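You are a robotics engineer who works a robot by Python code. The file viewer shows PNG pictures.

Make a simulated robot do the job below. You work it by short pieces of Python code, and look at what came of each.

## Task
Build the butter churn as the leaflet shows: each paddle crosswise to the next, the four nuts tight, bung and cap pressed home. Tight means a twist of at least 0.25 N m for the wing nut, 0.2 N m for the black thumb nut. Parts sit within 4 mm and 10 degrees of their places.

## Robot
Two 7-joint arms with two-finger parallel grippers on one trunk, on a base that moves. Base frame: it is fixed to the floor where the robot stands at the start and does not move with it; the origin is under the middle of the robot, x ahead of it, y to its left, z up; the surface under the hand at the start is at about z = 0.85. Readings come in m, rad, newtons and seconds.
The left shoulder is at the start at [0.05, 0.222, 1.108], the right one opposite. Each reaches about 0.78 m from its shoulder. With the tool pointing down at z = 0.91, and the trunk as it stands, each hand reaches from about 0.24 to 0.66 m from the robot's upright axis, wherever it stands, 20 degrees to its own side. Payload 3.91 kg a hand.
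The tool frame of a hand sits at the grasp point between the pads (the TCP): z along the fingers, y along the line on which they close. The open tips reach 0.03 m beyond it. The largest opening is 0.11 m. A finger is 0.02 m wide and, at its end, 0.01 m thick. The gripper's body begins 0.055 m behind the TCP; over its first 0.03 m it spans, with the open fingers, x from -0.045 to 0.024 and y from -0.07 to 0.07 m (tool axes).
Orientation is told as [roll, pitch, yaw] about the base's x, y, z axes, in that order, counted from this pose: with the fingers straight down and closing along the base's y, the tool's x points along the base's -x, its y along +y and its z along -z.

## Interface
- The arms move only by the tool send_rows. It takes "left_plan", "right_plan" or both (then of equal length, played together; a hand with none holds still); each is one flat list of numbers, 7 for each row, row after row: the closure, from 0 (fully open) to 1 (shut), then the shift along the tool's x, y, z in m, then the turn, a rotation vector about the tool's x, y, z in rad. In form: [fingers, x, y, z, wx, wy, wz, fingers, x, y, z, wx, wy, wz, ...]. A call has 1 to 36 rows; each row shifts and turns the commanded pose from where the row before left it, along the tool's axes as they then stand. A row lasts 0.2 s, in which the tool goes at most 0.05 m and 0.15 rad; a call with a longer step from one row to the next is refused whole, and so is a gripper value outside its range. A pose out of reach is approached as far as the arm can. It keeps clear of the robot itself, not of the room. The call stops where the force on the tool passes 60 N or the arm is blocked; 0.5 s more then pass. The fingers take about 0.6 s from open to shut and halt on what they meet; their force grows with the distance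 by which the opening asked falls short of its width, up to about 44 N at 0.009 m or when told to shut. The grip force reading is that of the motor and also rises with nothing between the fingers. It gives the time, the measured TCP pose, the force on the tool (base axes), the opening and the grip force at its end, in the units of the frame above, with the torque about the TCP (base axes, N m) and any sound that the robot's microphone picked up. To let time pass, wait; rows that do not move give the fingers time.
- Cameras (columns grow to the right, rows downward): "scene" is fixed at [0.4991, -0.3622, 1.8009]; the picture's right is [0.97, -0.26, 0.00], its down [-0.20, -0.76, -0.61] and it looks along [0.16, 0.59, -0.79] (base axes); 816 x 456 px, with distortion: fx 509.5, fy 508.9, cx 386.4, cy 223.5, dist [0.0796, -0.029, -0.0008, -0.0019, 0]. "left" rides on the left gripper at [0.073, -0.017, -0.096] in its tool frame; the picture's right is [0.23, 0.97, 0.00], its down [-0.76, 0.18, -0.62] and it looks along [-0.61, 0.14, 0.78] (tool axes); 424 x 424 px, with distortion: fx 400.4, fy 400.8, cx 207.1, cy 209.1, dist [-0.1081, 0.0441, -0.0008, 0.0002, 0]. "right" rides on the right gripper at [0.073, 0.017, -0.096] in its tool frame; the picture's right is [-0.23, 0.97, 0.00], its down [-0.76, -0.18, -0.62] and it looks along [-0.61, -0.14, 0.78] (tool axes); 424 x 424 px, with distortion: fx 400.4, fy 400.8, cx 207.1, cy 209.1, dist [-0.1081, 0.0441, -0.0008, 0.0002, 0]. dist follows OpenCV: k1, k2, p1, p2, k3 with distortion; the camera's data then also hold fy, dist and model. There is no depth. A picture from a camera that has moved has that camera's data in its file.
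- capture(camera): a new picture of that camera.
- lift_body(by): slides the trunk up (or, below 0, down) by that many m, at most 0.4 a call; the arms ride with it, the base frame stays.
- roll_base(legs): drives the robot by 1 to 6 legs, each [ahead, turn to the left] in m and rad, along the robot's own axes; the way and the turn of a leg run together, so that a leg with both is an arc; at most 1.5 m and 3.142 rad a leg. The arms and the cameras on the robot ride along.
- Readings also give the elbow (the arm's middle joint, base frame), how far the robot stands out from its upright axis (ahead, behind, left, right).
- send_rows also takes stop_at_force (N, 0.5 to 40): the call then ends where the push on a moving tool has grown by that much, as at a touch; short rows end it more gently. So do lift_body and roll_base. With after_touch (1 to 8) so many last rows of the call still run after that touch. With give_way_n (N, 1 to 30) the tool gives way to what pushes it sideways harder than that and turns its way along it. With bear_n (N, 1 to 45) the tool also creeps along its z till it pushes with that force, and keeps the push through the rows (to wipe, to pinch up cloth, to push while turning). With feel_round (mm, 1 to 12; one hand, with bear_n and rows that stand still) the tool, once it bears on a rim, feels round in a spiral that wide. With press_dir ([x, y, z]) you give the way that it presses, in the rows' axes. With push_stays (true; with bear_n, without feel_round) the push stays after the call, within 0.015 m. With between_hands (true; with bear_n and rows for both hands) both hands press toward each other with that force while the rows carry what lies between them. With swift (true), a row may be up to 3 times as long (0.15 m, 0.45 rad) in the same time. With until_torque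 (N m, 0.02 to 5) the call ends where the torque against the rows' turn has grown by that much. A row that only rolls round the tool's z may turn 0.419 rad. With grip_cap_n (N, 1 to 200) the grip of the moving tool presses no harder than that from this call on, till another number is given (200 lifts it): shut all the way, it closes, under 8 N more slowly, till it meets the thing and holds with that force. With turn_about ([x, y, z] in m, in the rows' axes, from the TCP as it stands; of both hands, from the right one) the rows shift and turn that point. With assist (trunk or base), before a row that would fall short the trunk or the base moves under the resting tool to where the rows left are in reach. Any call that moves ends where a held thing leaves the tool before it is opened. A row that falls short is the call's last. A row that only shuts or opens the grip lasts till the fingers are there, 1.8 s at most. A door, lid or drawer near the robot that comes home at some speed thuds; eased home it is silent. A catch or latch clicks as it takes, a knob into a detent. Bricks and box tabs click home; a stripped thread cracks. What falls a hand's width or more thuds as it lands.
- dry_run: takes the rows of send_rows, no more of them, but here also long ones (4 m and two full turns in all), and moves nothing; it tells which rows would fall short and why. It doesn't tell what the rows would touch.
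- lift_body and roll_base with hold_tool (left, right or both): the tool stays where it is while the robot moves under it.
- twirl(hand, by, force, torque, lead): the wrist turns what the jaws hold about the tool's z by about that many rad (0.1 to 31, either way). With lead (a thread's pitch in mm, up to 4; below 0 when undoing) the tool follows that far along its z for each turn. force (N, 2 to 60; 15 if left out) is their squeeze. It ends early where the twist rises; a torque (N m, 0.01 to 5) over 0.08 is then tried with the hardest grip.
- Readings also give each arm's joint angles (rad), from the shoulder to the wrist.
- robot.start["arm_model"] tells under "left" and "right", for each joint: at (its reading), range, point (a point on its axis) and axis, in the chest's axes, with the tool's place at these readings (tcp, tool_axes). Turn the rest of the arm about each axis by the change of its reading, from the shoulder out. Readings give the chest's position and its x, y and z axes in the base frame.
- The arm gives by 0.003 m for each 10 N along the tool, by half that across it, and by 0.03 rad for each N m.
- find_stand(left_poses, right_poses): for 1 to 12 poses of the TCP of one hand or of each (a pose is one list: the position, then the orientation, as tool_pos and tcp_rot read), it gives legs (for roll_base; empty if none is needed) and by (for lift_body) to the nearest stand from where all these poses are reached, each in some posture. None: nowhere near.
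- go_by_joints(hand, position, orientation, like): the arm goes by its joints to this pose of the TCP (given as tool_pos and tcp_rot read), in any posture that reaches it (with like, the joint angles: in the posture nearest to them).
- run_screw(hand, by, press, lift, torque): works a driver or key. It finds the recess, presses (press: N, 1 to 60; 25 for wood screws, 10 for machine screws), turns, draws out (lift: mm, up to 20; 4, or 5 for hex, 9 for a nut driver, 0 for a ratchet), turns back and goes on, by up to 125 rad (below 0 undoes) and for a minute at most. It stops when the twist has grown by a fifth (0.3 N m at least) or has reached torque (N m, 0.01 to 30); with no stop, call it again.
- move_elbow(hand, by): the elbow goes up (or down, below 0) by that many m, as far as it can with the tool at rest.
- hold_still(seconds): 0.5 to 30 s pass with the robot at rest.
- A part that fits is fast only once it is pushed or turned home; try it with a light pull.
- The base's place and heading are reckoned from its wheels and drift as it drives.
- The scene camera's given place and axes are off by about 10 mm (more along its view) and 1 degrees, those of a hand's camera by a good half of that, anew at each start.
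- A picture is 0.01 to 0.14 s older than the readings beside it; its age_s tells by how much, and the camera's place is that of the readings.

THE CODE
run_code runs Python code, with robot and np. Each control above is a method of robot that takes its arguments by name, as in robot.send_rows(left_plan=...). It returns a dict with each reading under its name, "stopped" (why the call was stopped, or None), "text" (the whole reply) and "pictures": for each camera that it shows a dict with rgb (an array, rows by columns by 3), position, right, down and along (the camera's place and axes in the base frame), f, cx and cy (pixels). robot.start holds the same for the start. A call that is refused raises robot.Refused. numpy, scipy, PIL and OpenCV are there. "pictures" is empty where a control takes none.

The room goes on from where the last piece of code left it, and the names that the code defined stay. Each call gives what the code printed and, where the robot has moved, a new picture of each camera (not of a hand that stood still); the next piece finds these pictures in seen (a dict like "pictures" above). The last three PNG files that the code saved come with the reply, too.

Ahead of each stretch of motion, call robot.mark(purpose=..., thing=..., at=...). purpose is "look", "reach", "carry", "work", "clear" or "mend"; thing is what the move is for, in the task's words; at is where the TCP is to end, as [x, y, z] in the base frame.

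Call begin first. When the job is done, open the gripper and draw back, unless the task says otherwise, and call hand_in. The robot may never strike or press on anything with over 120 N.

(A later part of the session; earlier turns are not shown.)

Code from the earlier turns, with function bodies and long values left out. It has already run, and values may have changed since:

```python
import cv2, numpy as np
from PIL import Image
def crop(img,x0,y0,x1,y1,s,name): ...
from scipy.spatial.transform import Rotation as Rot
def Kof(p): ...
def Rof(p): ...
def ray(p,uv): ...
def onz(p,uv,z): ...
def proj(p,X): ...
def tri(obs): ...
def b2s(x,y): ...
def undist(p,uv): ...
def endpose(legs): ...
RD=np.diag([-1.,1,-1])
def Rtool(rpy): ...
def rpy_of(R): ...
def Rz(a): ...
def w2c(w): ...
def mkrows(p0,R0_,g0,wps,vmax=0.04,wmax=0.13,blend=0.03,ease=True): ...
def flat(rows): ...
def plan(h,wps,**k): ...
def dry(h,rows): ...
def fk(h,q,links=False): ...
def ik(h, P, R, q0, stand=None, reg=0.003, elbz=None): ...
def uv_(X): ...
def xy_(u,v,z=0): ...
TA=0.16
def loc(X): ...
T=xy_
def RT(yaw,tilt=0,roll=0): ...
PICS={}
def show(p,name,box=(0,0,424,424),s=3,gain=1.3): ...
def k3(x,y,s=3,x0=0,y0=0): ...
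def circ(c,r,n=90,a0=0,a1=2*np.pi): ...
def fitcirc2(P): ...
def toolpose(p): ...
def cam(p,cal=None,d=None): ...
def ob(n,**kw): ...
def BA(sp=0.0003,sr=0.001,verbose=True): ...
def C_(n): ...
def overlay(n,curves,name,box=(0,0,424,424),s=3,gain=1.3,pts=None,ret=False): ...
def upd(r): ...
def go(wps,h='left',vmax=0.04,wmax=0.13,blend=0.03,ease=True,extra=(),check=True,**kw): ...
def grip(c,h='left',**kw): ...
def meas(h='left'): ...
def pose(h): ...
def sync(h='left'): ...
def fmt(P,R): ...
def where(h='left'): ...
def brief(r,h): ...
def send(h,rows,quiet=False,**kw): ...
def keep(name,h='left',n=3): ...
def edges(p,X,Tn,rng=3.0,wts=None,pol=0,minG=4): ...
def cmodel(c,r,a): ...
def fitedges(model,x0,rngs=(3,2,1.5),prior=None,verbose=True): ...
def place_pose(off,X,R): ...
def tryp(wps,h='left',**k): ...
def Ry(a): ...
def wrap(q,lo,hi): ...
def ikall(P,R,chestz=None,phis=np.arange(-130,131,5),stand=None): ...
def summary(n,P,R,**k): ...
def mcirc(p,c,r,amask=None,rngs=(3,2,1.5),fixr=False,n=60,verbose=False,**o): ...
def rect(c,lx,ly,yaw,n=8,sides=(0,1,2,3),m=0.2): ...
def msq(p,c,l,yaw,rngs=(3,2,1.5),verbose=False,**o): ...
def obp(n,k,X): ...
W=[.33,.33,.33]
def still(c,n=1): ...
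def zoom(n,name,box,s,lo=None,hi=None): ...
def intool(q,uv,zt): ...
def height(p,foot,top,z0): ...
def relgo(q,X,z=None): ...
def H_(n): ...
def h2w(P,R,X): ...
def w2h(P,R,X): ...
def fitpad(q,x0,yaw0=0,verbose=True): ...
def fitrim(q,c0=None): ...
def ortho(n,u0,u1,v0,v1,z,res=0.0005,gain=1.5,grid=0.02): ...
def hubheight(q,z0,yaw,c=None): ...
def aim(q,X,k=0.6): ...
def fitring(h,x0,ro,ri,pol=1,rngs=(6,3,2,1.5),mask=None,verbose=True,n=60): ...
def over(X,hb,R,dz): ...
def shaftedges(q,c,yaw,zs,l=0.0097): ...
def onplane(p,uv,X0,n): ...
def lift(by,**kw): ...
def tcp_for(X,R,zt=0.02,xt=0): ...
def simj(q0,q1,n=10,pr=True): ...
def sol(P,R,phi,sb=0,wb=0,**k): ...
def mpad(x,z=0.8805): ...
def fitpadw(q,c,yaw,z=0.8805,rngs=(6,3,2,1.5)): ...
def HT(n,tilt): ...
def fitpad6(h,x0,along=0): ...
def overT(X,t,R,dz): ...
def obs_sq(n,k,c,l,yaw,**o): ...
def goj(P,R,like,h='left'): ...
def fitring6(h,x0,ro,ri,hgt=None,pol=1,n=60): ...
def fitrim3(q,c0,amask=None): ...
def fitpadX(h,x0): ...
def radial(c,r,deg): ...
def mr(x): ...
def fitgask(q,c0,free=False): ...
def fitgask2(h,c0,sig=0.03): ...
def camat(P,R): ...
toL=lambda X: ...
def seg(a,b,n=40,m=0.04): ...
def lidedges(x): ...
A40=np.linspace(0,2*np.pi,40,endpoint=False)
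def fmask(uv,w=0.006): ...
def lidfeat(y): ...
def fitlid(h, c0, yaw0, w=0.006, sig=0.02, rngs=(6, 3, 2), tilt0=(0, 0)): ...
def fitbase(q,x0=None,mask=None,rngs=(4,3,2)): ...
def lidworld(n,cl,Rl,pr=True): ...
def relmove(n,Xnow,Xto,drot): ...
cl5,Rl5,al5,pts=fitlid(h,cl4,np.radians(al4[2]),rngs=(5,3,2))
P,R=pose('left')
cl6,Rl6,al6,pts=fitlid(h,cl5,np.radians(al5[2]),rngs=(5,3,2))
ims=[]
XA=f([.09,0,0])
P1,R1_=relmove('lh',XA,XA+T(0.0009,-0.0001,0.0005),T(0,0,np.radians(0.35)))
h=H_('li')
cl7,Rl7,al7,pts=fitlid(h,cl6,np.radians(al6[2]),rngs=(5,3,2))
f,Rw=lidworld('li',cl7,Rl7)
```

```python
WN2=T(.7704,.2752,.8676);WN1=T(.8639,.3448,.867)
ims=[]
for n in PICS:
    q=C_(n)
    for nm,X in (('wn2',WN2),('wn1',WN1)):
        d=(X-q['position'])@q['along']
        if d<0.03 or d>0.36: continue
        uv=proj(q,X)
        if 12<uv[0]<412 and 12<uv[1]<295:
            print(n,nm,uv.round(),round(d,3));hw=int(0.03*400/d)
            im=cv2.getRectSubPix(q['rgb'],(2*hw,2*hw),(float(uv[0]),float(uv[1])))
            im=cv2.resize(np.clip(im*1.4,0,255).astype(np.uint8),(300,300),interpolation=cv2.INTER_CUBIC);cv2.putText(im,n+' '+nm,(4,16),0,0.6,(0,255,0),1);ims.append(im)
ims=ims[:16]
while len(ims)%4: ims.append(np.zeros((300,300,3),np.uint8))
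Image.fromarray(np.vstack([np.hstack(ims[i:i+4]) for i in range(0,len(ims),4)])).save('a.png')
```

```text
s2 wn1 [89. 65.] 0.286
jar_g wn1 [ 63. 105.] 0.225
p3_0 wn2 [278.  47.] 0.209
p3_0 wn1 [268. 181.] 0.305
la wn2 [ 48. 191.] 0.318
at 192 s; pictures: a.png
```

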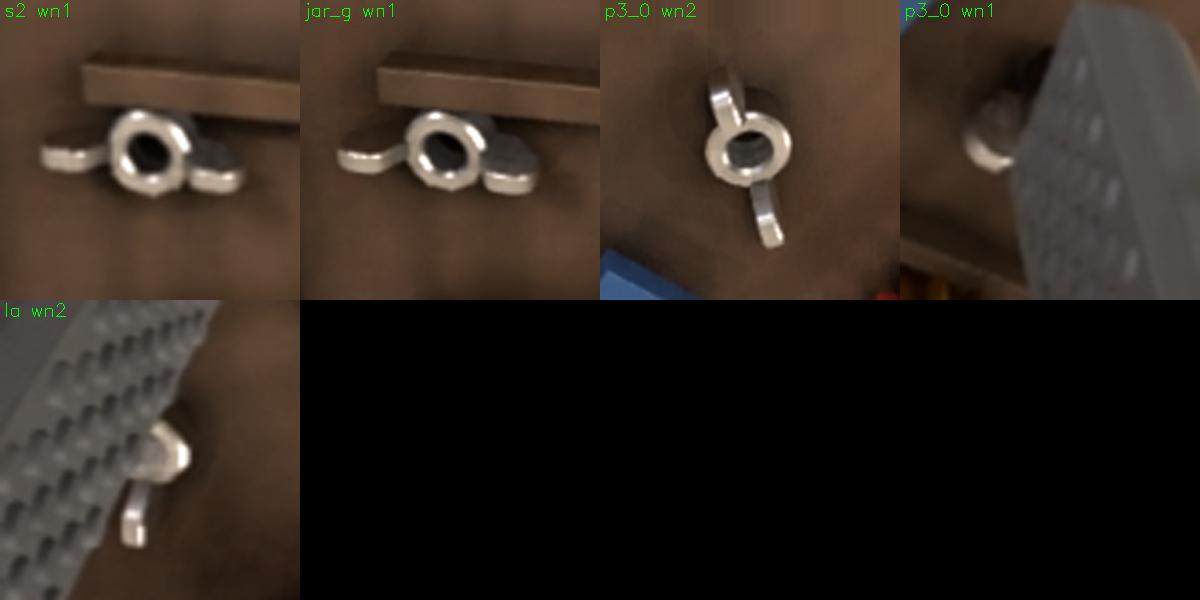

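```python
P,R=pose('left')
robot.mark(purpose='clear',thing='lid',at=list(P+[0,0,0.05]))
r=send('left',still(w2c(0.026),1))
Rp=RT(-40,0);Pp=np.array([WN2[0],WN2[1],0.896])
robot.mark(purpose='reach',thing='wing nut',at=list(Pp))
r=go([(P+[0,0,0.06],R,w2c(0.026)),(T(.64,.13,1.10),RT(-33,0),w2c(0.05)),(Pp+T(-0.005,0,0.07),Rp,w2c(0.056)),(Pp+[0,0,0.028],Rp,w2c(0.056),0.02)])
keep('n2a');show(PICS['n2a'],'a.png',s=2.5,gain=1.0)
show(robot.capture(camera='scene')['pictures']['scene'],'b.png',(250,220,400,400),6,1.0)
```

```text
t=192.9 left F [ 0.5 -0.4 -0.4] T [-0.02 -0.02 -0.02] w 0.0258 gf 0.0 elb [0.56 0.26 1.2 ] q [1.62, 0.646, -1.499, 1.143, 1.574, -1.693, 1.154] chest z 1.1918 stopped: None
t=196.4 left F [ 0.2 -0.   0.1] T [-0.01  0.01 -0.02] w 0.0557 gf 0.1 elb [0.58 0.49 1.18] q [1.302, 1.464, -1.536, 1.288, 1.606, -1.34, 0.243] chest z 1.1943 stopped: None
   cmd  [0.7704 0.2752 0.924 ] roll 0.00 tilt -0.00 yaw -40.00
   read [0.7695 0.2775 0.9264] roll 0.17 tilt 0.06 yaw -39.82
   cam  [0.7679 0.2771 0.9262] roll 0.21 tilt 0.05 yaw -39.83
at 196 s; pictures: scene, left, a.png, b.png
```

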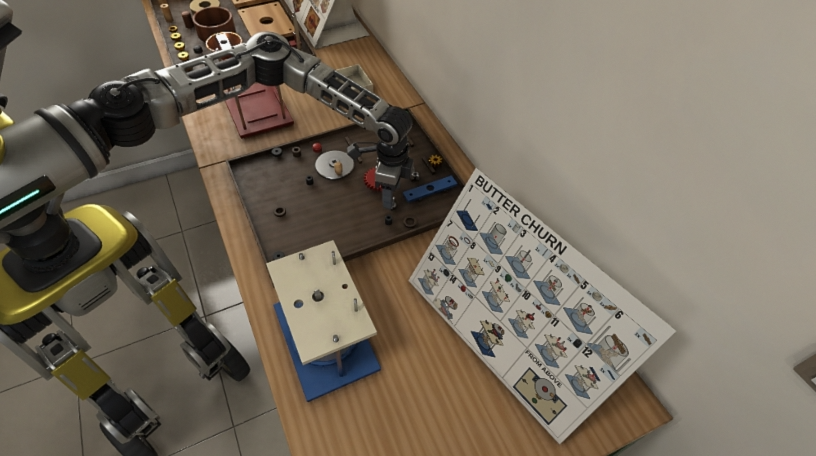

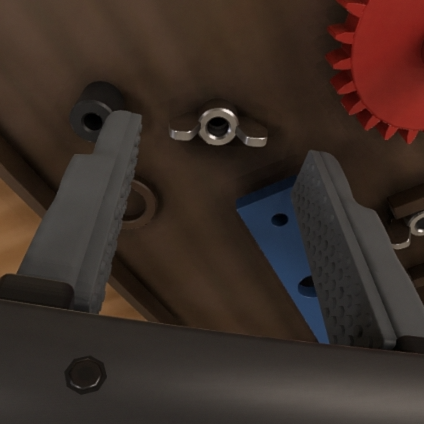

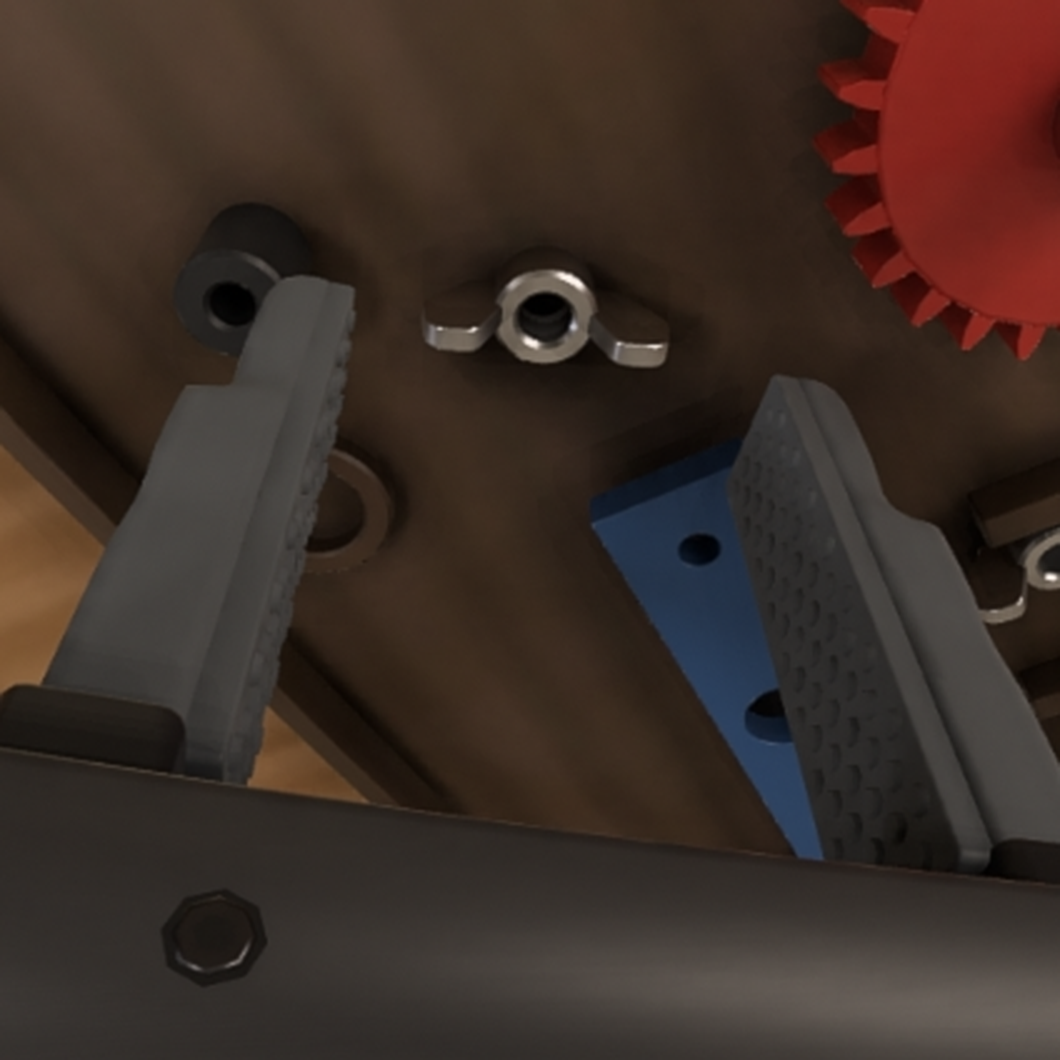

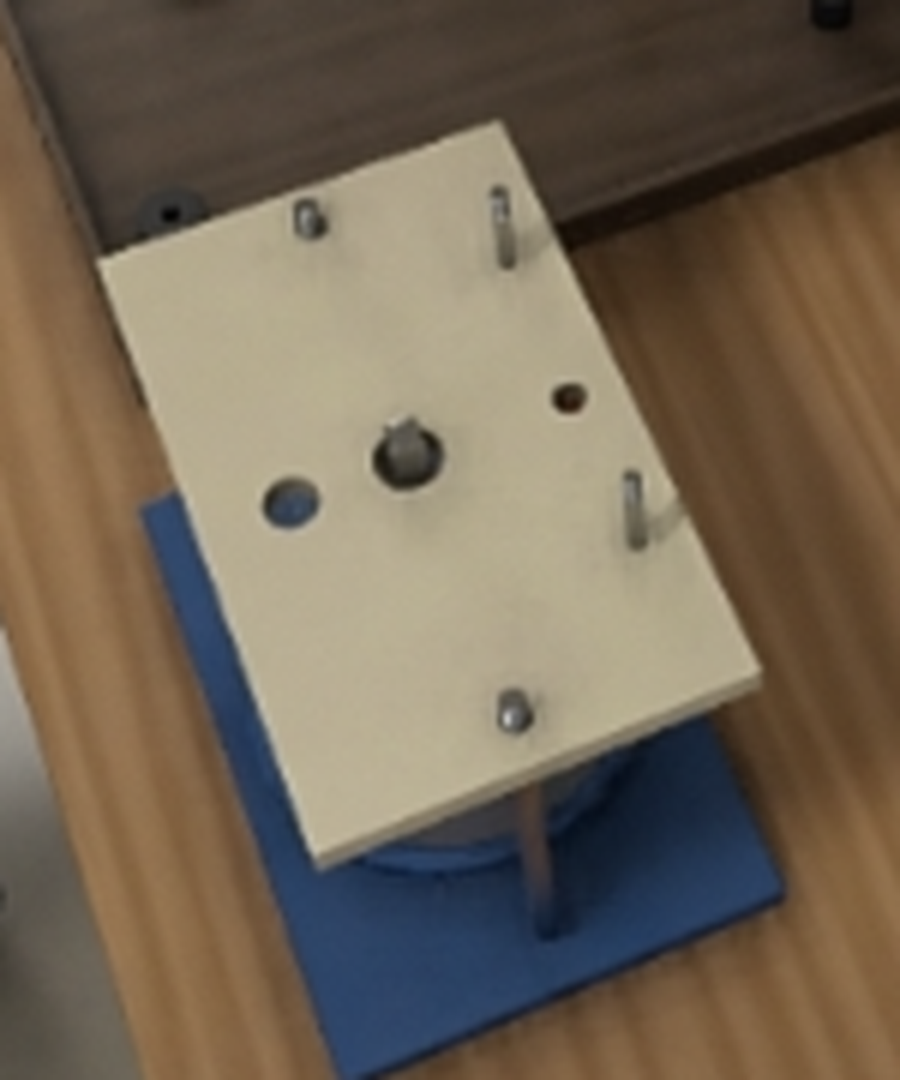

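```python
show(PICS['n2a'],'a.png',(160,90,280,160),9,1.8)
q=C_('n2a')
c,r_,pts=mcirc(q,onz(q,k3(545,315,2.5),0.8676),0.0078,wts=W,pol=-1,amask=lambda uv,a:np.abs(np.sin(np.radians(a+40)))<0.85);print(uv_(c),r_)
c2,r2,pts=mcirc(q,c,0.004,wts=W,pol=1);print(uv_(c2),r2)
for z in (0.874,0.876,0.878,0.880):
    a=onz(q,k3(452,344,2.5),z);b=onz(q,k3(641,360,2.5),z);print(z,uv_(a),uv_(b),uv_((a+b)/2),np.degrees(np.arctan2((b-a)[1],(b-a)[0])-TA))
```

```text
[0.7706 0.2757 0.8676] 0.008322378279903809
[0.7705 0.2756 0.8676] 0.004471575502209248
0.874 [0.7651 0.2619 0.874 ] [0.7812 0.2872 0.874 ] [0.7732 0.2746 0.874 ] 57.6007503888955
0.876 [0.7642 0.2625 0.876 ] [0.7801 0.2875 0.876 ] [0.7722 0.275  0.876 ] 57.60075038889564
0.878 [0.7633 0.2631 0.878 ] [0.779  0.2877 0.878 ] [0.7712 0.2754 0.878 ] 57.60075038889558
0.88 [0.7624 0.2637 0.88  ] [0.7778 0.288  0.88  ] [0.7701 0.2759 0.88  ] 57.60075038889547
at 196 s; pictures: a.png
```

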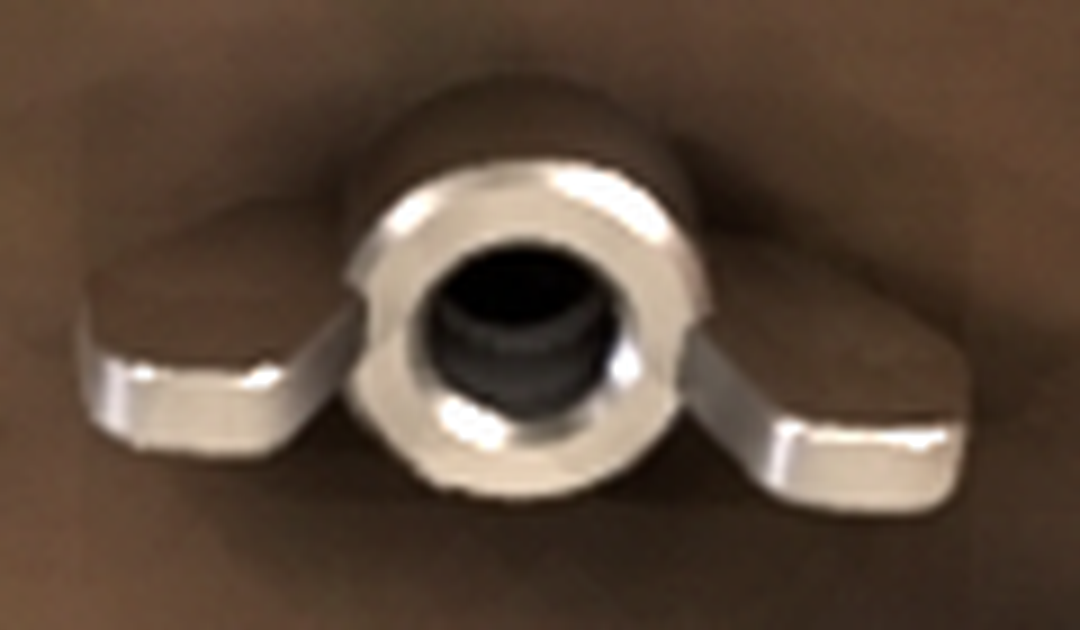

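```python
q=C_('n2a');WN2=(c+c2)/2
print('spacer',uv_(mcirc(q,onz(q,k3(230,302,2.5),0.877),0.0037,wts=W,pol=1,minG=1)[0]))
def wingdir(q,pa,pb,z):
    a=onz(q,pa,z);b=onz(q,pb,z);return (a+b)/2,np.arctan2((b-a)[1],(b-a)[0])
m_,wd=wingdir(q,k3(195,412,9,160,90),k3(865,470,9,160,90),0.877);print(uv_(m_),np.degrees(wd-TA))
Rp=RT(np.degrees(wd-TA)-90,0);Pp=aim(q,np.array([WN2[0],WN2[1],0.893]),0.5)
r=go([(Pp+[0,0,0.018],Rp,w2c(0.052),0.008),(Pp,Rp,w2c(0.052),0.005)],blend=0,ease=False,stop_at_force=4)
keep('n2b');h=H_('n2b');q=C_('n2b')
def fitnut(h,c0):
    Yd=h['tR'][:,1];ya=np.arctan2(Yd[1],Yd[0])
    a=np.linspace(0,2*np.pi,60,endpoint=False);ao=a[np.abs(np.cos(a-ya))<0.85]
    x,pts=fitedges(lambda x:[(h,*cmodel(x,0.0083,ao),dict(wts=W,pol=-1,minG=2)),(h,*cmodel(x,0.00447,a),dict(wts=W,pol=1,minG=2))],c0,rngs=(4,3,2),prior=lambda x:np.array([(x[2]-c0[2])/0.0005]));return x,pts
x,pts=fitnut(q,WN2);print(uv_(x));nh=RD@q['tR'].T@(x-q['tP']);print('in hand',nh)
overlay('n2b',[],'a.png',(100,90,350,260),4,1.5,pts=pts)
```

```text
spacer [0.7426 0.2367 0.877 ]
[0.7709 0.2756 0.877 ] 57.49967583511895
t=198.1 left F [-0.6 -0.1  0.2] T [ 0.02 -0.01  0.  ] w 0.0525 gf 0.0 elb [0.59 0.48 1.17] q [1.23, 1.433, -1.56, 1.248, 1.628, -1.248, 0.361] chest z 1.1943 stopped: None
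   cmd  [0.7718 0.2747 0.8919] roll 0.00 tilt -0.00 yaw -32.50
   read [0.7693 0.2784 0.8936] roll 0.17 tilt 0.17 yaw -32.31
   cam  [0.7695 0.278  0.8935] roll 0.25 tilt 0.19 yaw -32.24
   fit n=89 med|e|=0.26
[0.7722 0.2755 0.8677]
in hand [ 0.0035 -0.0009 -0.0259]
at 198 s; pictures: scene, left, a.png
```

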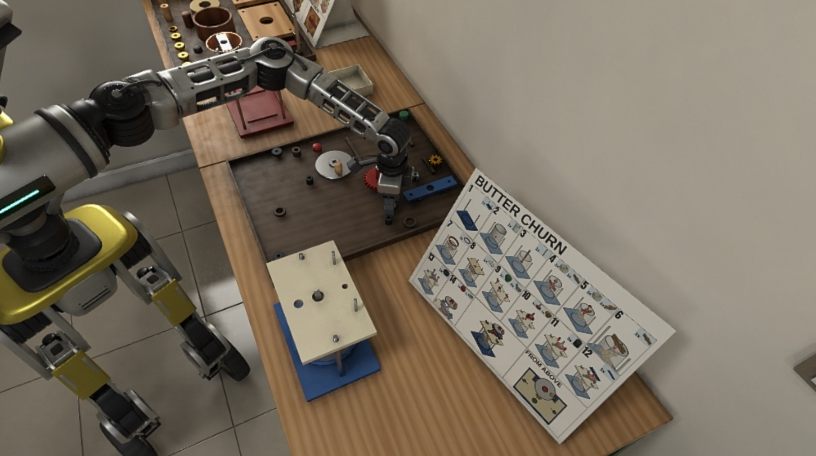

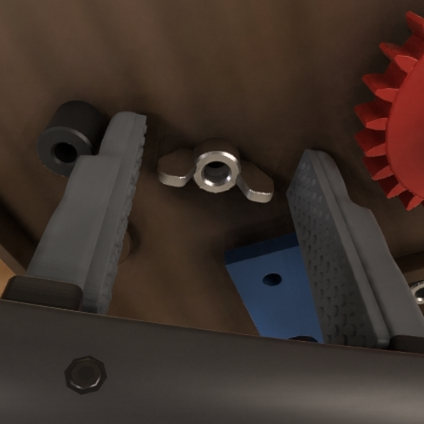

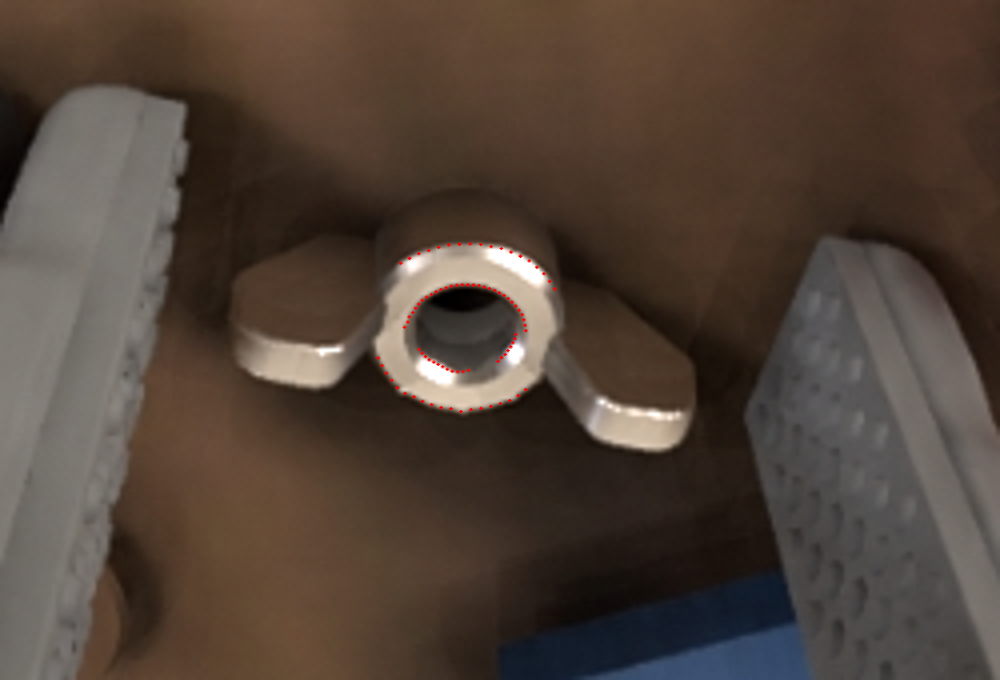

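```python
P,R=pose('left');d=R@(RD.T@np.array([nh[0],nh[1],-0.0005]))
r=go([(P+d,R,w2c(0.048),0.002)],blend=0,ease=False,extra=still(1.0,1),grip_cap_n=25)
keep('n2c');h=H_('n2c');x,pts=fitnut(h,[0,0,nh[2]+0.0005]);print('in hand',x);nh2=x
overlay(h,[],'a.png',(100,90,350,260),4,1.5,pts=pts)
```

```text
t=199.6 left F [-0.4 -0.1  0.9] T [0.01 0.01 0.01] w 0.0386 gf 21.5 elb [0.59 0.48 1.17] q [1.229, 1.417, -1.559, 1.223, 1.63, -1.248, 0.349] chest z 1.1943 stopped: None
   cmd  [0.7743 0.272  0.8914] roll 0.00 tilt -0.00 yaw -32.50
   read [0.7719 0.2762 0.8924] roll 0.17 tilt 0.17 yaw -32.31
   cam  [0.7718 0.2759 0.8924] roll 0.20 tilt 0.03 yaw -32.25
   fit n=95 med|e|=0.27
in hand [-0.0003  0.     -0.0241]
at 200 s; pictures: scene, left, a.png
```

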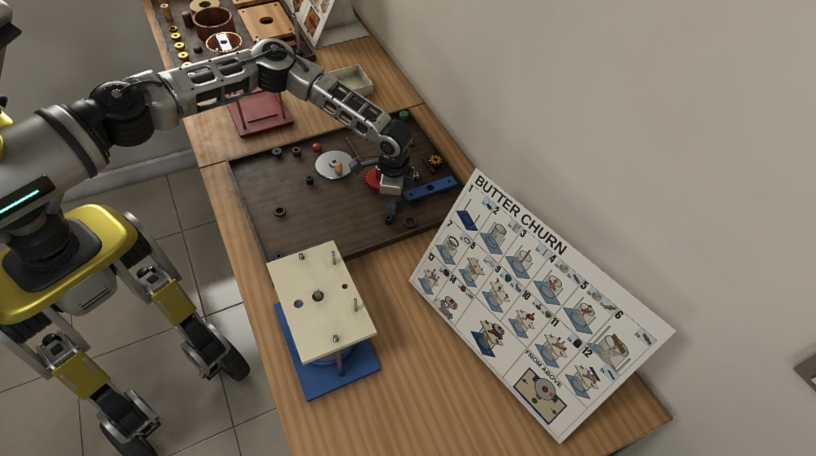

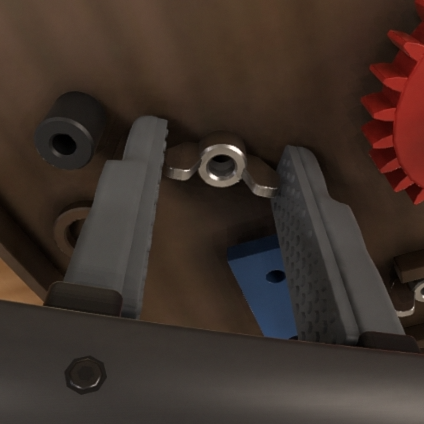

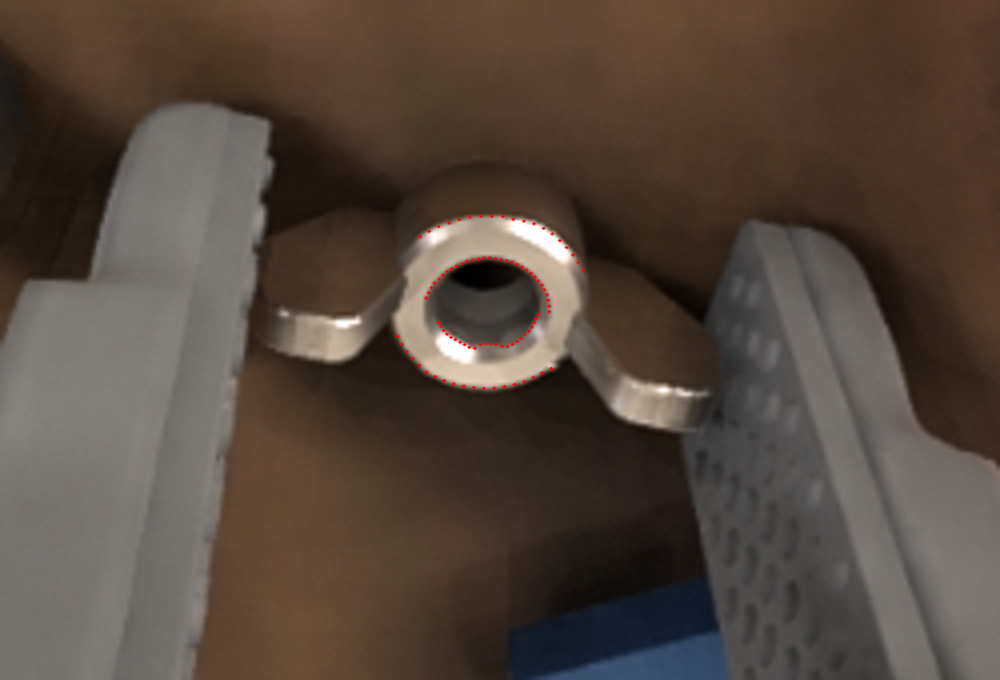

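```python
sync();P,R=pose('left')
RN=T(.509,.1122,1.027);Rt=RT(55,0);Pt=RN+[0,0,0.034+0.007]
robot.mark(purpose='carry',thing='wing nut',at=list(Pt-[0,0,0.01]))
r=go([(P+[0,0,0.09],R,1.0),(T(.64,.20,1.09),RT(15,0),1.0),(Pt+[0,0,0.025],Rt,1.0),(Pt,Rt,1.0,0.012)])
keep('n2d');h=H_('n2d');x,pts=fitnut(h,nh2);print('in hand',x)
overlay('n2d',[cmodel(RN,0.003,A40)[0],cmodel(RN-[0,0,0.012],0.0047,A40)[0]],'a.png',(100,60,350,230),4,1.0,pts=pts)
```

```text
t=203.6 left F [ 1.  -0.6 -0.3] T [-0.   -0.02 -0.01] w 0.0385 gf 25.8 elb [0.6  0.38 1.2 ] q [1.546, 1.093, -1.33, 1.929, 1.641, -1.778, 2.918] chest z 1.1947 stopped: None
   cmd  [0.509  0.1122 1.068 ] roll 0.00 tilt -0.00 yaw 55.00
   read [0.5091 0.1122 1.0676] roll 0.23 tilt -0.06 yaw 55.06
   cam  [0.5078 0.1113 1.0662] roll 0.05 tilt -0.03 yaw 55.08
   fit n=71 med|e|=0.40
in hand [-0.0004  0.0003 -0.0241]
at 204 s; pictures: scene, left, a.png
```

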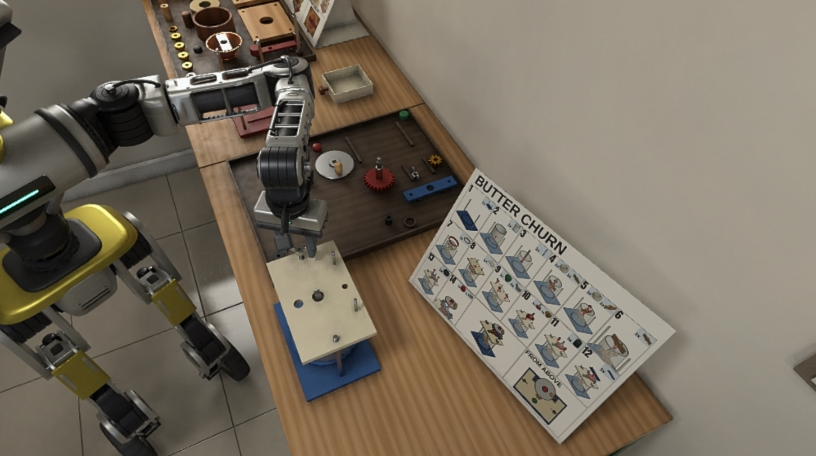

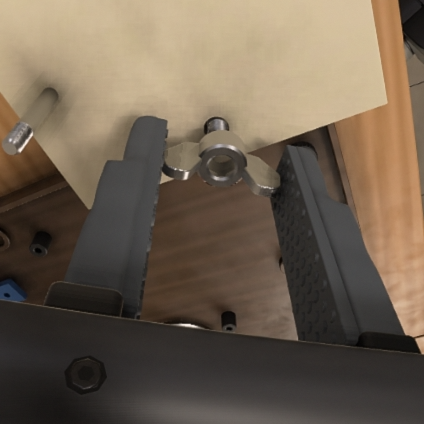

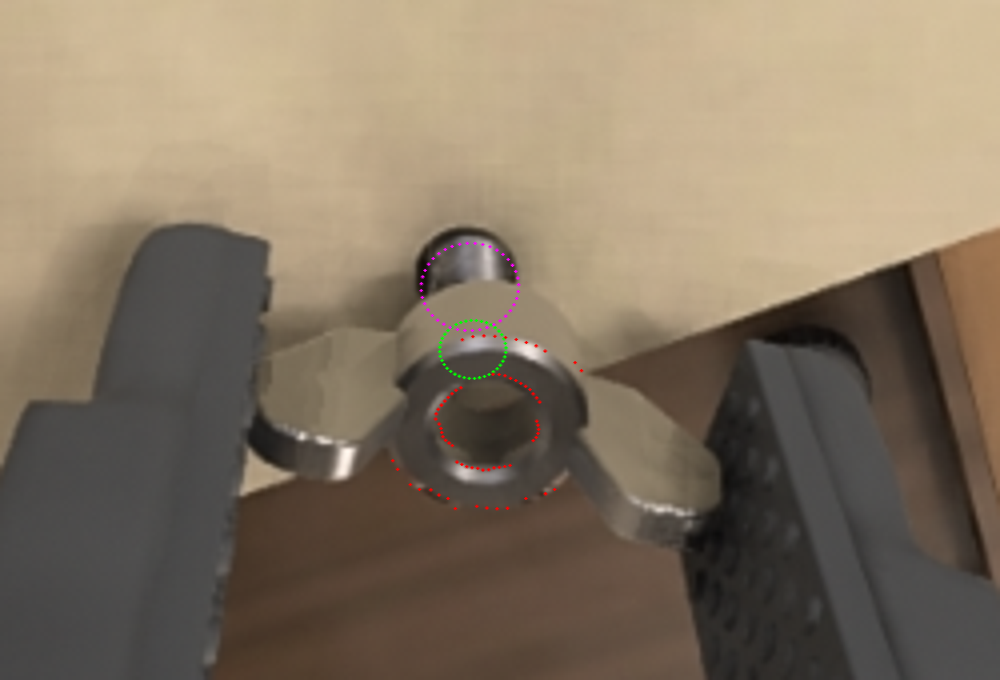

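```python
LE=[seg([0.1053,-0.0641,0],[0.1053,0.0678,0],70),seg([0.1053,0.0678,0],[-0.1053,0.0678,0],110),seg([-0.1053,0.0678,0],[-0.1053,-0.0641,0],70),seg([-0.1053,-0.0641,0],[0.1053,-0.0641,0],110)]
LH=dict(A=([.0902,0,0],.0047),B=([-.0902,0,0],.0047),c=([0,0,0],.0104),bung=([0,-.036,0],.0084),gear=([0,.051,0],.0053))
def fingmask(uv,w):
    x,y=uv[:,0],uv[:,1];ok=(y>3)&(y<288+0.12*x)&(x>3)&(x<420)
    a=w*1520
    L=(y>118-a*0.2)&(x>176-a-0.33*(y-112))&(x<231-a-0.05*(y-112))
    Rr=(y>128+a*0.15)&(x>205+a)&(x<268+a+0.5*(y-130))
    return ok&~L&~Rr
def fitlid2(q,c0,yaw0,holes=(),w=0.04,mask=None,rngs=(6,3,2),zs=0.002,tilt=False):
    Fs=[(X,Tn,0) for X,Tn in LE]+[(*cmodel(LH[k][0],LH[k][1],A40),1) for k in holes]
    Rm_=lambda y:(Rot.from_rotvec([y[4]*10,y[5]*10,0]).as_matrix() if tilt else np.eye(3))@Rz(y[3]*10)
    y0=np.r_[c0,yaw0/10,[0,0] if tilt else []];K=[]
    for X,Tn,_ in Fs:
        Xw=X@Rm_(y0).T+y0[:3];uv=proj(q,Xw);Xc=(Xw-q['position'])@Rof(q)
        k=fingmask(uv,w)&(Xc[:,2]>0.04)&(np.abs(Xc[:,:2]).max(1)<0.7*Xc[:,2])
        if mask is not None: k&=mask(uv)
        K.append(k)
    def m(y):
        Rm=Rm_(y);return [(q,X[k]@Rm.T+y[:3],Tn[k]@Rm.T,dict(wts=W,pol=(1 if p else -1),minG=4)) for (X,Tn,p),k in zip(Fs,K) if k.sum()>2]
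    y,pts=fitedges(m,y0,rngs=rngs,prior=lambda y:np.r_[(y[2]-c0[2])/zs*0.3,y[4:]*10/0.01*0.3])
    return y[:3],Rm_(y),pts
q=C_('n2d');LC0=T(.51,.022,1.0145);LY0=TA+np.radians(-89.4)
nutmask=lambda uv:~((np.abs(uv[:,0]-222)<62)&(uv[:,1]>129)&(uv[:,1]<200))
lc,lR,pts=fitlid2(q,LC0,LY0,['B'],mask=nutmask);print(uv_(lc),np.degrees(np.arctan2(lR[1,0],lR[0,0])-TA))
HB=lc+lR@LH['B'][0];print('hole',uv_(HB),'tP',uv_(q['tP']))
nb=q['tP']+q['tR']@(RD.T@(nh2+[0,0,-0.010]));print('nut bottom',uv_(nb))
overlay('n2d',[cmodel(HB,0.0047,A40)[0],cmodel(HB,0.004,A40)[0],cmodel(nb,0.0083,A40)[0]],'a.png',(190,105,250,150),16,1.3)
overlay('n2d',[],'b.png',s=2,gain=1.0,pts=pts)
```

```text
fit n=80 med|e|=0.09
[0.5106 0.0207 1.0142] -89.1061899557687
hole [0.5092 0.1109 1.0142] tP [0.5078 0.1113 1.0662]
nut bottom [0.5076 0.1111 1.0321]
at 204 s; pictures: a.png, b.png
```

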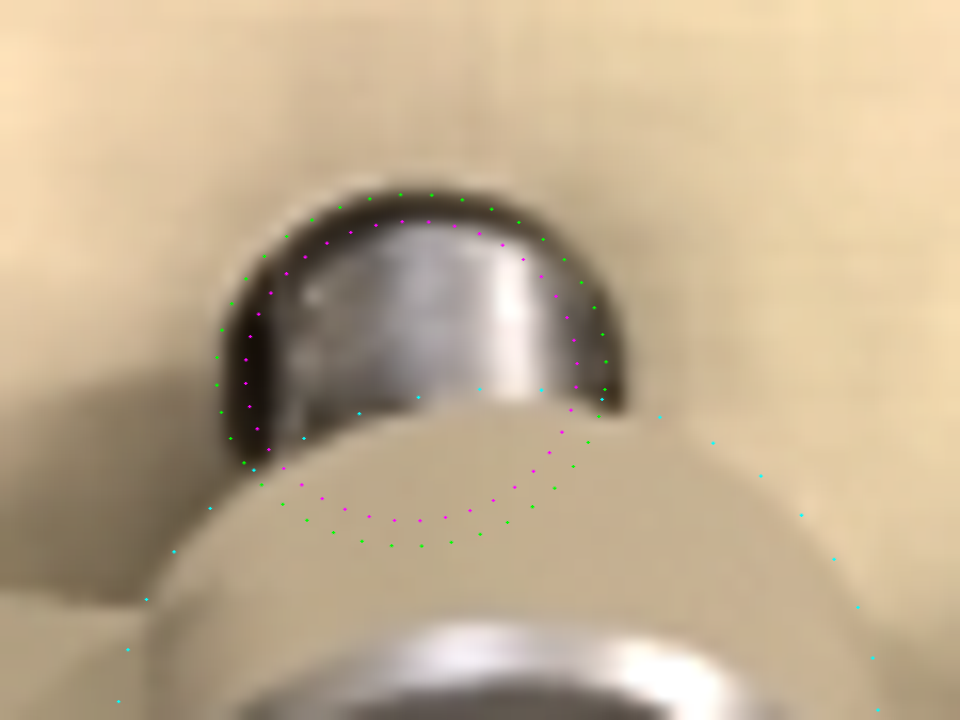

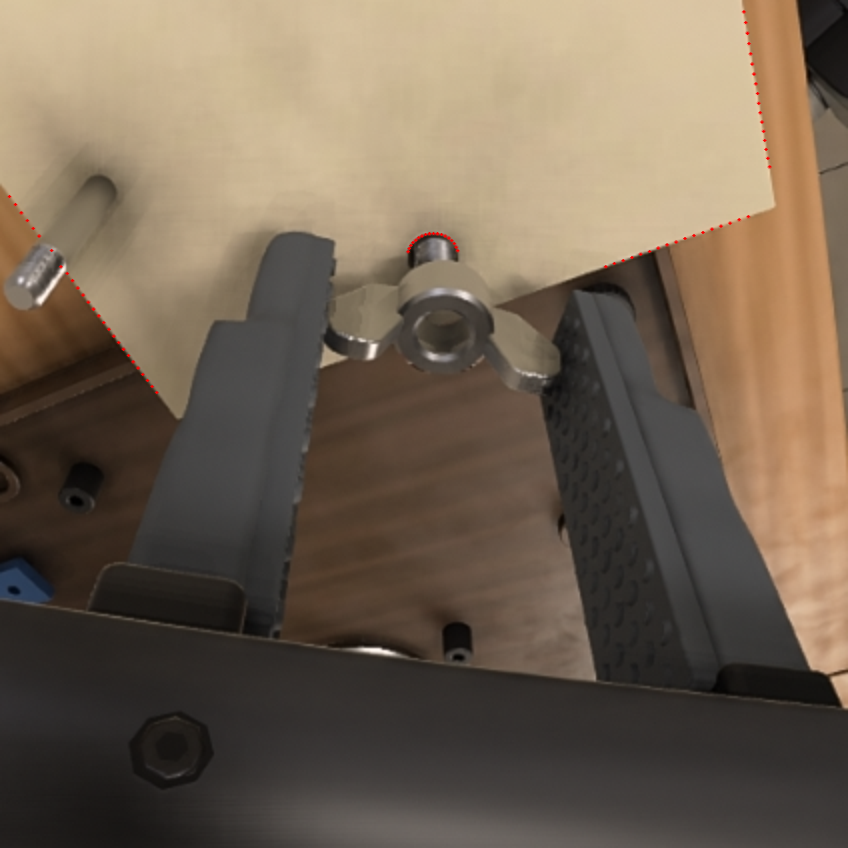

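```python
P,R=pose('left');d=T(0.0010,0.0002,0)
r=go([(P+d+[0,0,-0.002],R,1.0,0.002),(P+d+[0,0,-0.015],R,1.0,0.002)],blend=0,ease=False,stop_at_force=3)
keep('n2e');h=H_('n2e');x,pts=fitnut(h,nh2);print('in hand',x)
q=C_('n2e');lc,lR,pts=fitlid2(q,lc,LY0,[],mask=nutmask);print(uv_(lc),np.degrees(np.arctan2(lR[1,0],lR[0,0])-TA))
HB=lc+lR@LH['B'][0];nb=q['tP']+q['tR']@(RD.T@(nh2+[0,0,-0.010]));print('hole',uv_(HB),'nut bottom',uv_(nb),'gap',nb[2]-HB[2])
show(PICS['n2e'],'a.png',(150,100,300,210),7,1.3)
```

```text
t=206.0 left F [-0.8 -0.3 -0.2] T [-0.04 -0.   -0.02] w 0.0385 gf 25.9 elb [0.6  0.38 1.19] q [1.522, 1.1, -1.339, 1.934, 1.618, -1.754, 2.913] chest z 1.1946 stopped: stopped in row 8 (left hand): the force on the tool changed by as much as was asked; the commanded pose now lies on the row's line, as far along as the tool got
    stopped in row 8 (left hand): the force on the tool changed by as much as was asked; the commanded pose now lies on the row's line, as far along as the tool got
   cmd  [0.5083 0.1115 1.055 ] roll 0.10 tilt -0.09 yaw 55.04
   read [0.5089 0.1115 1.056 ] roll 0.11 tilt -0.06 yaw 55.06
   cam  [0.5078 0.1116 1.0541] roll 0.10 tilt -0.12 yaw 55.02
   fit n=81 med|e|=0.16
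in hand [ 0.002   0.0007 -0.0283]
   fit n=52 med|e|=0.07
[0.5095 0.021  1.014 ] -89.30070402078191
hole [0.5084 0.1112 1.014 ] nut bottom [0.5075 0.1113 1.02  ] gap 0.006010644761419659
at 206 s; pictures: scene, left, a.png
```

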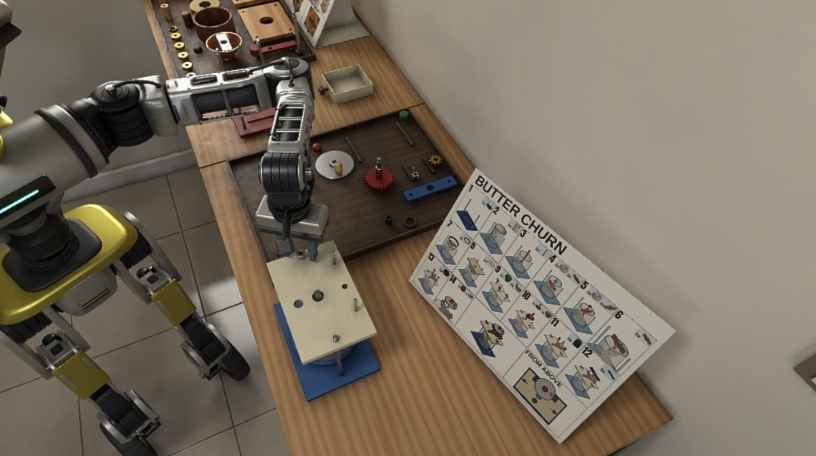

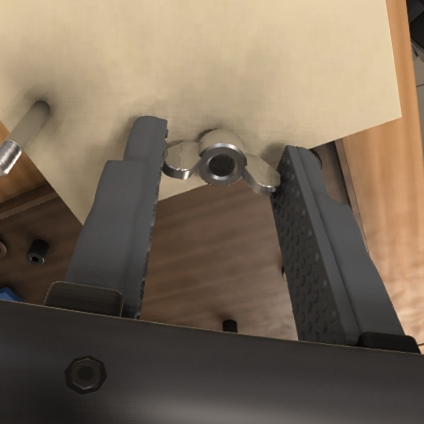

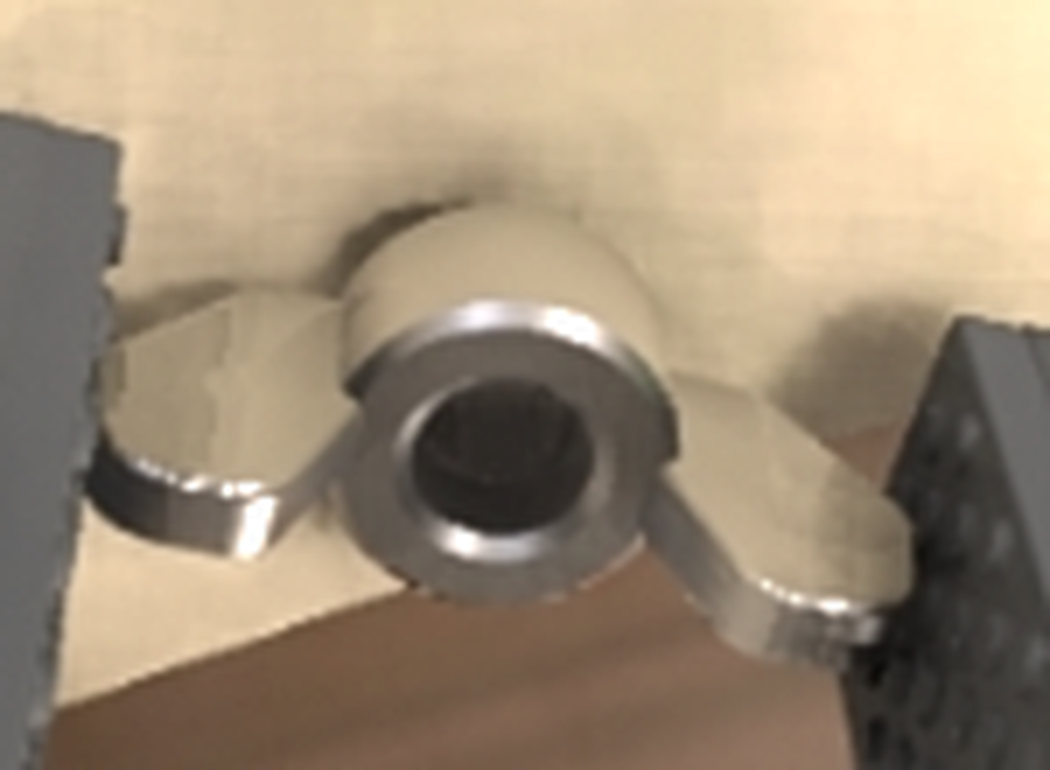

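```python
P,R=pose('left')
robot.mark(purpose='work',thing='wing nut',at=list(P))
rows=[[1.0,0,0,0,0,0,a] for a in [0.15]+[0.32]*15+[0.2]]
print(robot.dry_run(left_plan=flat(rows))['text'][:200])
r=send('left',rows,bear_n=3,until_torque=0.15);where()
def nutgap(n,pr=True):
    global lc
    keep(n);q=C_(n)
    l_,lR,pts=fitlid2(q,lc,LY0,[],mask=nutmask)
    print('lid',uv_(l_),np.degrees(np.arctan2(lR[1,0],lR[0,0])-TA).round(2),'TCP above lid',round(q['tP'][2]-l_[2],4),'tP',uv_(q['tP']))
    return l_,lR,pts
l_,lR,pts=nutgap('n2f')
overlay('n2f',[],'a.png',s=2.5,gain=1.1,pts=pts)
```

```text
every row is in reach
t=209.9 left F [ 0.9 -1.3  2.1] T [-0.01  0.02  0.05] w 0.0385 gf 26.3 elb [0.6  0.38 1.17] q [1.368, 1.075, -1.154, 1.937, 1.562, -1.826, -2.229] chest z 1.1947 stopped: None
   cmd  [0.5083 0.1112 1.054 ] roll -0.04 tilt -0.22 yaw 120.24
   read [0.5094 0.1122 1.0547] roll 0.00 tilt -0.23 yaw 120.26
   cam  [0.5072 0.1102 1.0533] roll -0.08 tilt -0.21 yaw 120.23
   fit n=51 med|e|=0.05
lid [0.5095 0.0198 1.014 ] -89.06 TCP above lid 0.0393 tP [0.5072 0.1102 1.0533]
at 210 s; pictures: scene, left, a.png
```

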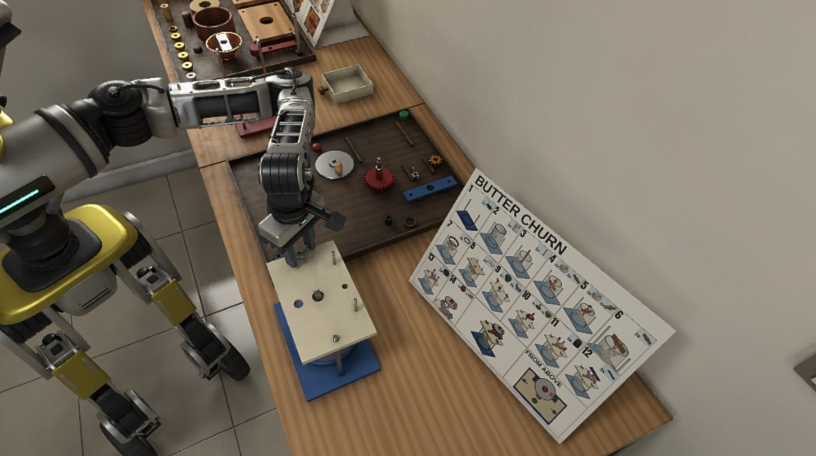

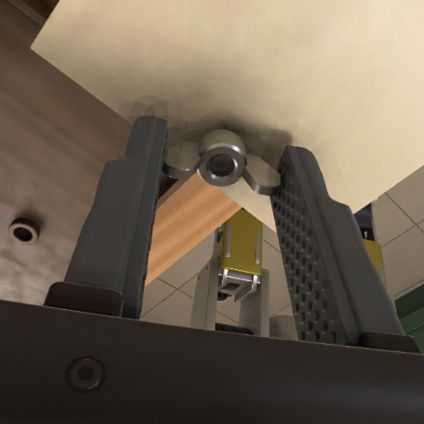

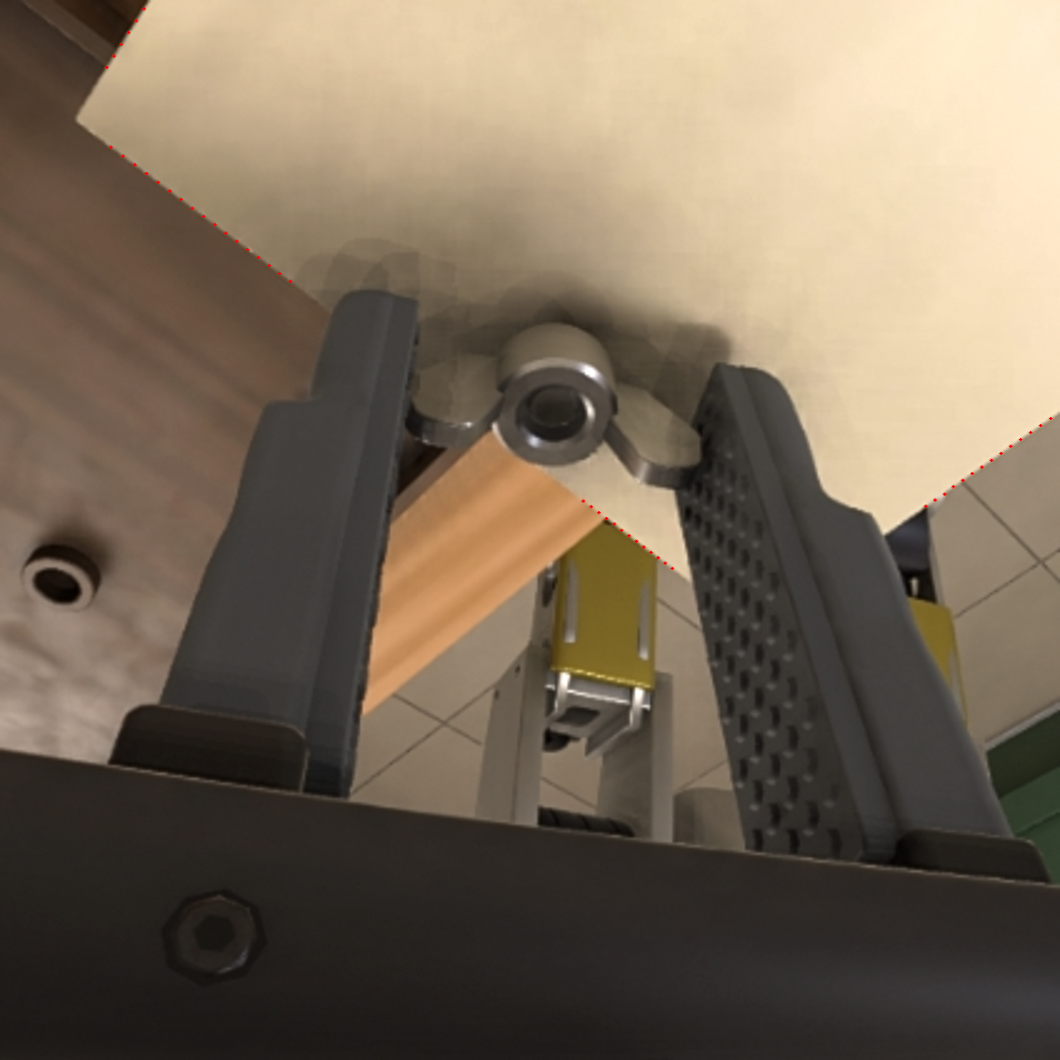

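```python
def stroke(wopen,ang=np.pi,step=0.40,cap=15,tq=0.1,bear=2,back=None):
    back=ang if back is None else back
    n=int(np.ceil(back/0.41))
    send('left',[[w2c(wopen),0,0,0,0,0,0]]+[[w2c(wopen),0,0,0,0,0,-back/n]]*n,quiet=True)
    n=int(np.ceil(ang/step))
    r=send('left',[[1.0,0,0,0,0,0,0]]+[[1.0,0,0,0,0,0,ang/n]]*n,quiet=True,bear_n=bear,until_torque=tq,grip_cap_n=cap)
    P,R=meas()
    print('t=%.1f'%r['t'],'P',uv_(P),'yaw %.1f'%np.degrees(np.arctan2(-R[1,0],-R[0,0])-TA),'F',uv_(r['left_force']).round(1),'Tz',r['left_wrist_torque'][2],'w',r['left_grip_width'],'q7',r['left_joint angles'][6],r['stopped'])
    return r
for i in range(3):
    r=stroke(0.049)
    l_,lR,pts=nutgap('n2g')
    if r['stopped']: break
print(r['text'])
show(PICS['n2g'],'a.png',(150,100,300,210),7,1.3)
```

```text
t=215.8 P [0.5085 0.1111 1.051 ] yaw 119.9 F [-0.1 -0.8  2.8] Tz 0.04 w 0.0391 q7 -2.238 None
   fit n=50 med|e|=0.07
lid [0.5087 0.0214 1.0145] -89.63 TCP above lid 0.0364 tP [0.5075 0.1115 1.0508]
t=221.7 P [0.5086 0.1123 1.0506] yaw 119.9 F [-2.2  3.2  3.3] Tz 0.02 w 0.039 q7 -2.238 None
   fit n=49 med|e|=0.04
lid [0.5089 0.0209 1.015 ] -89.87 TCP above lid 0.0354 tP [0.5076 0.1119 1.0505]
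t=228.2 P [0.5086 0.1125 1.0482] yaw 119.9 F [-1.4  1.2  1.9] Tz 0.05 w 0.0389 q7 -2.243 None
   fit n=49 med|e|=0.04
lid [0.5087 0.0214 1.0139] -89.52 TCP above lid 0.0336 tP [0.5072 0.1118 1.0475]
t: 228.2
left_tool_pos: [0.4854, 0.193, 1.0488]
left_tcp_rot: [-0.001, 0.001, 2.253]
left_force: [-1.6, 1.0, 1.9]
left_wrist_torque: [-0.01, 0.07, 0.05]
left_grip_width: 0.0389
left_grasp_force: 12.9
left_joint angles: [1.236, 1.052, -1.025, 1.939, 1.506, -1.864, -2.243]
left_elbow: [0.5273, 0.4662, 1.1549]
right_tool_pos: [0.002, 0.0441, 1.1989]
right_tcp_rot: [-0.002, 0.002, 0.194]
right_force: [-0.1, -0.5, -0.1]
right_wrist_torque: [-0.02, 0.02, -0.03]
right_grip_width: 0.1098
right_grasp_force: 0.1
right_joint angles: [2.03, 1.002, -1.237, 2.297, -0.871, 1.904, -2.831]
right_elbow: [-0.2401, -0.0715, 1.2827]
left joints allow a turn about the tool's z of: [0.698, -5.236]
trunk travel left (down, up): [-0.439, 0.043]
robot x, y, heading: [0.0216, 0.3598, -0.958]
stands out: [0.506, 0.293, 0.543, 0.527]
chest position: [0.0202, 0.3629, 1.1994]
chest axes: [[0.5766, -0.817, 0.0004], [0.817, 0.5766, 0.0003], [-0.0005, 0.0002, 1.0]]
at 228 s; pictures: scene, left, a.png
```

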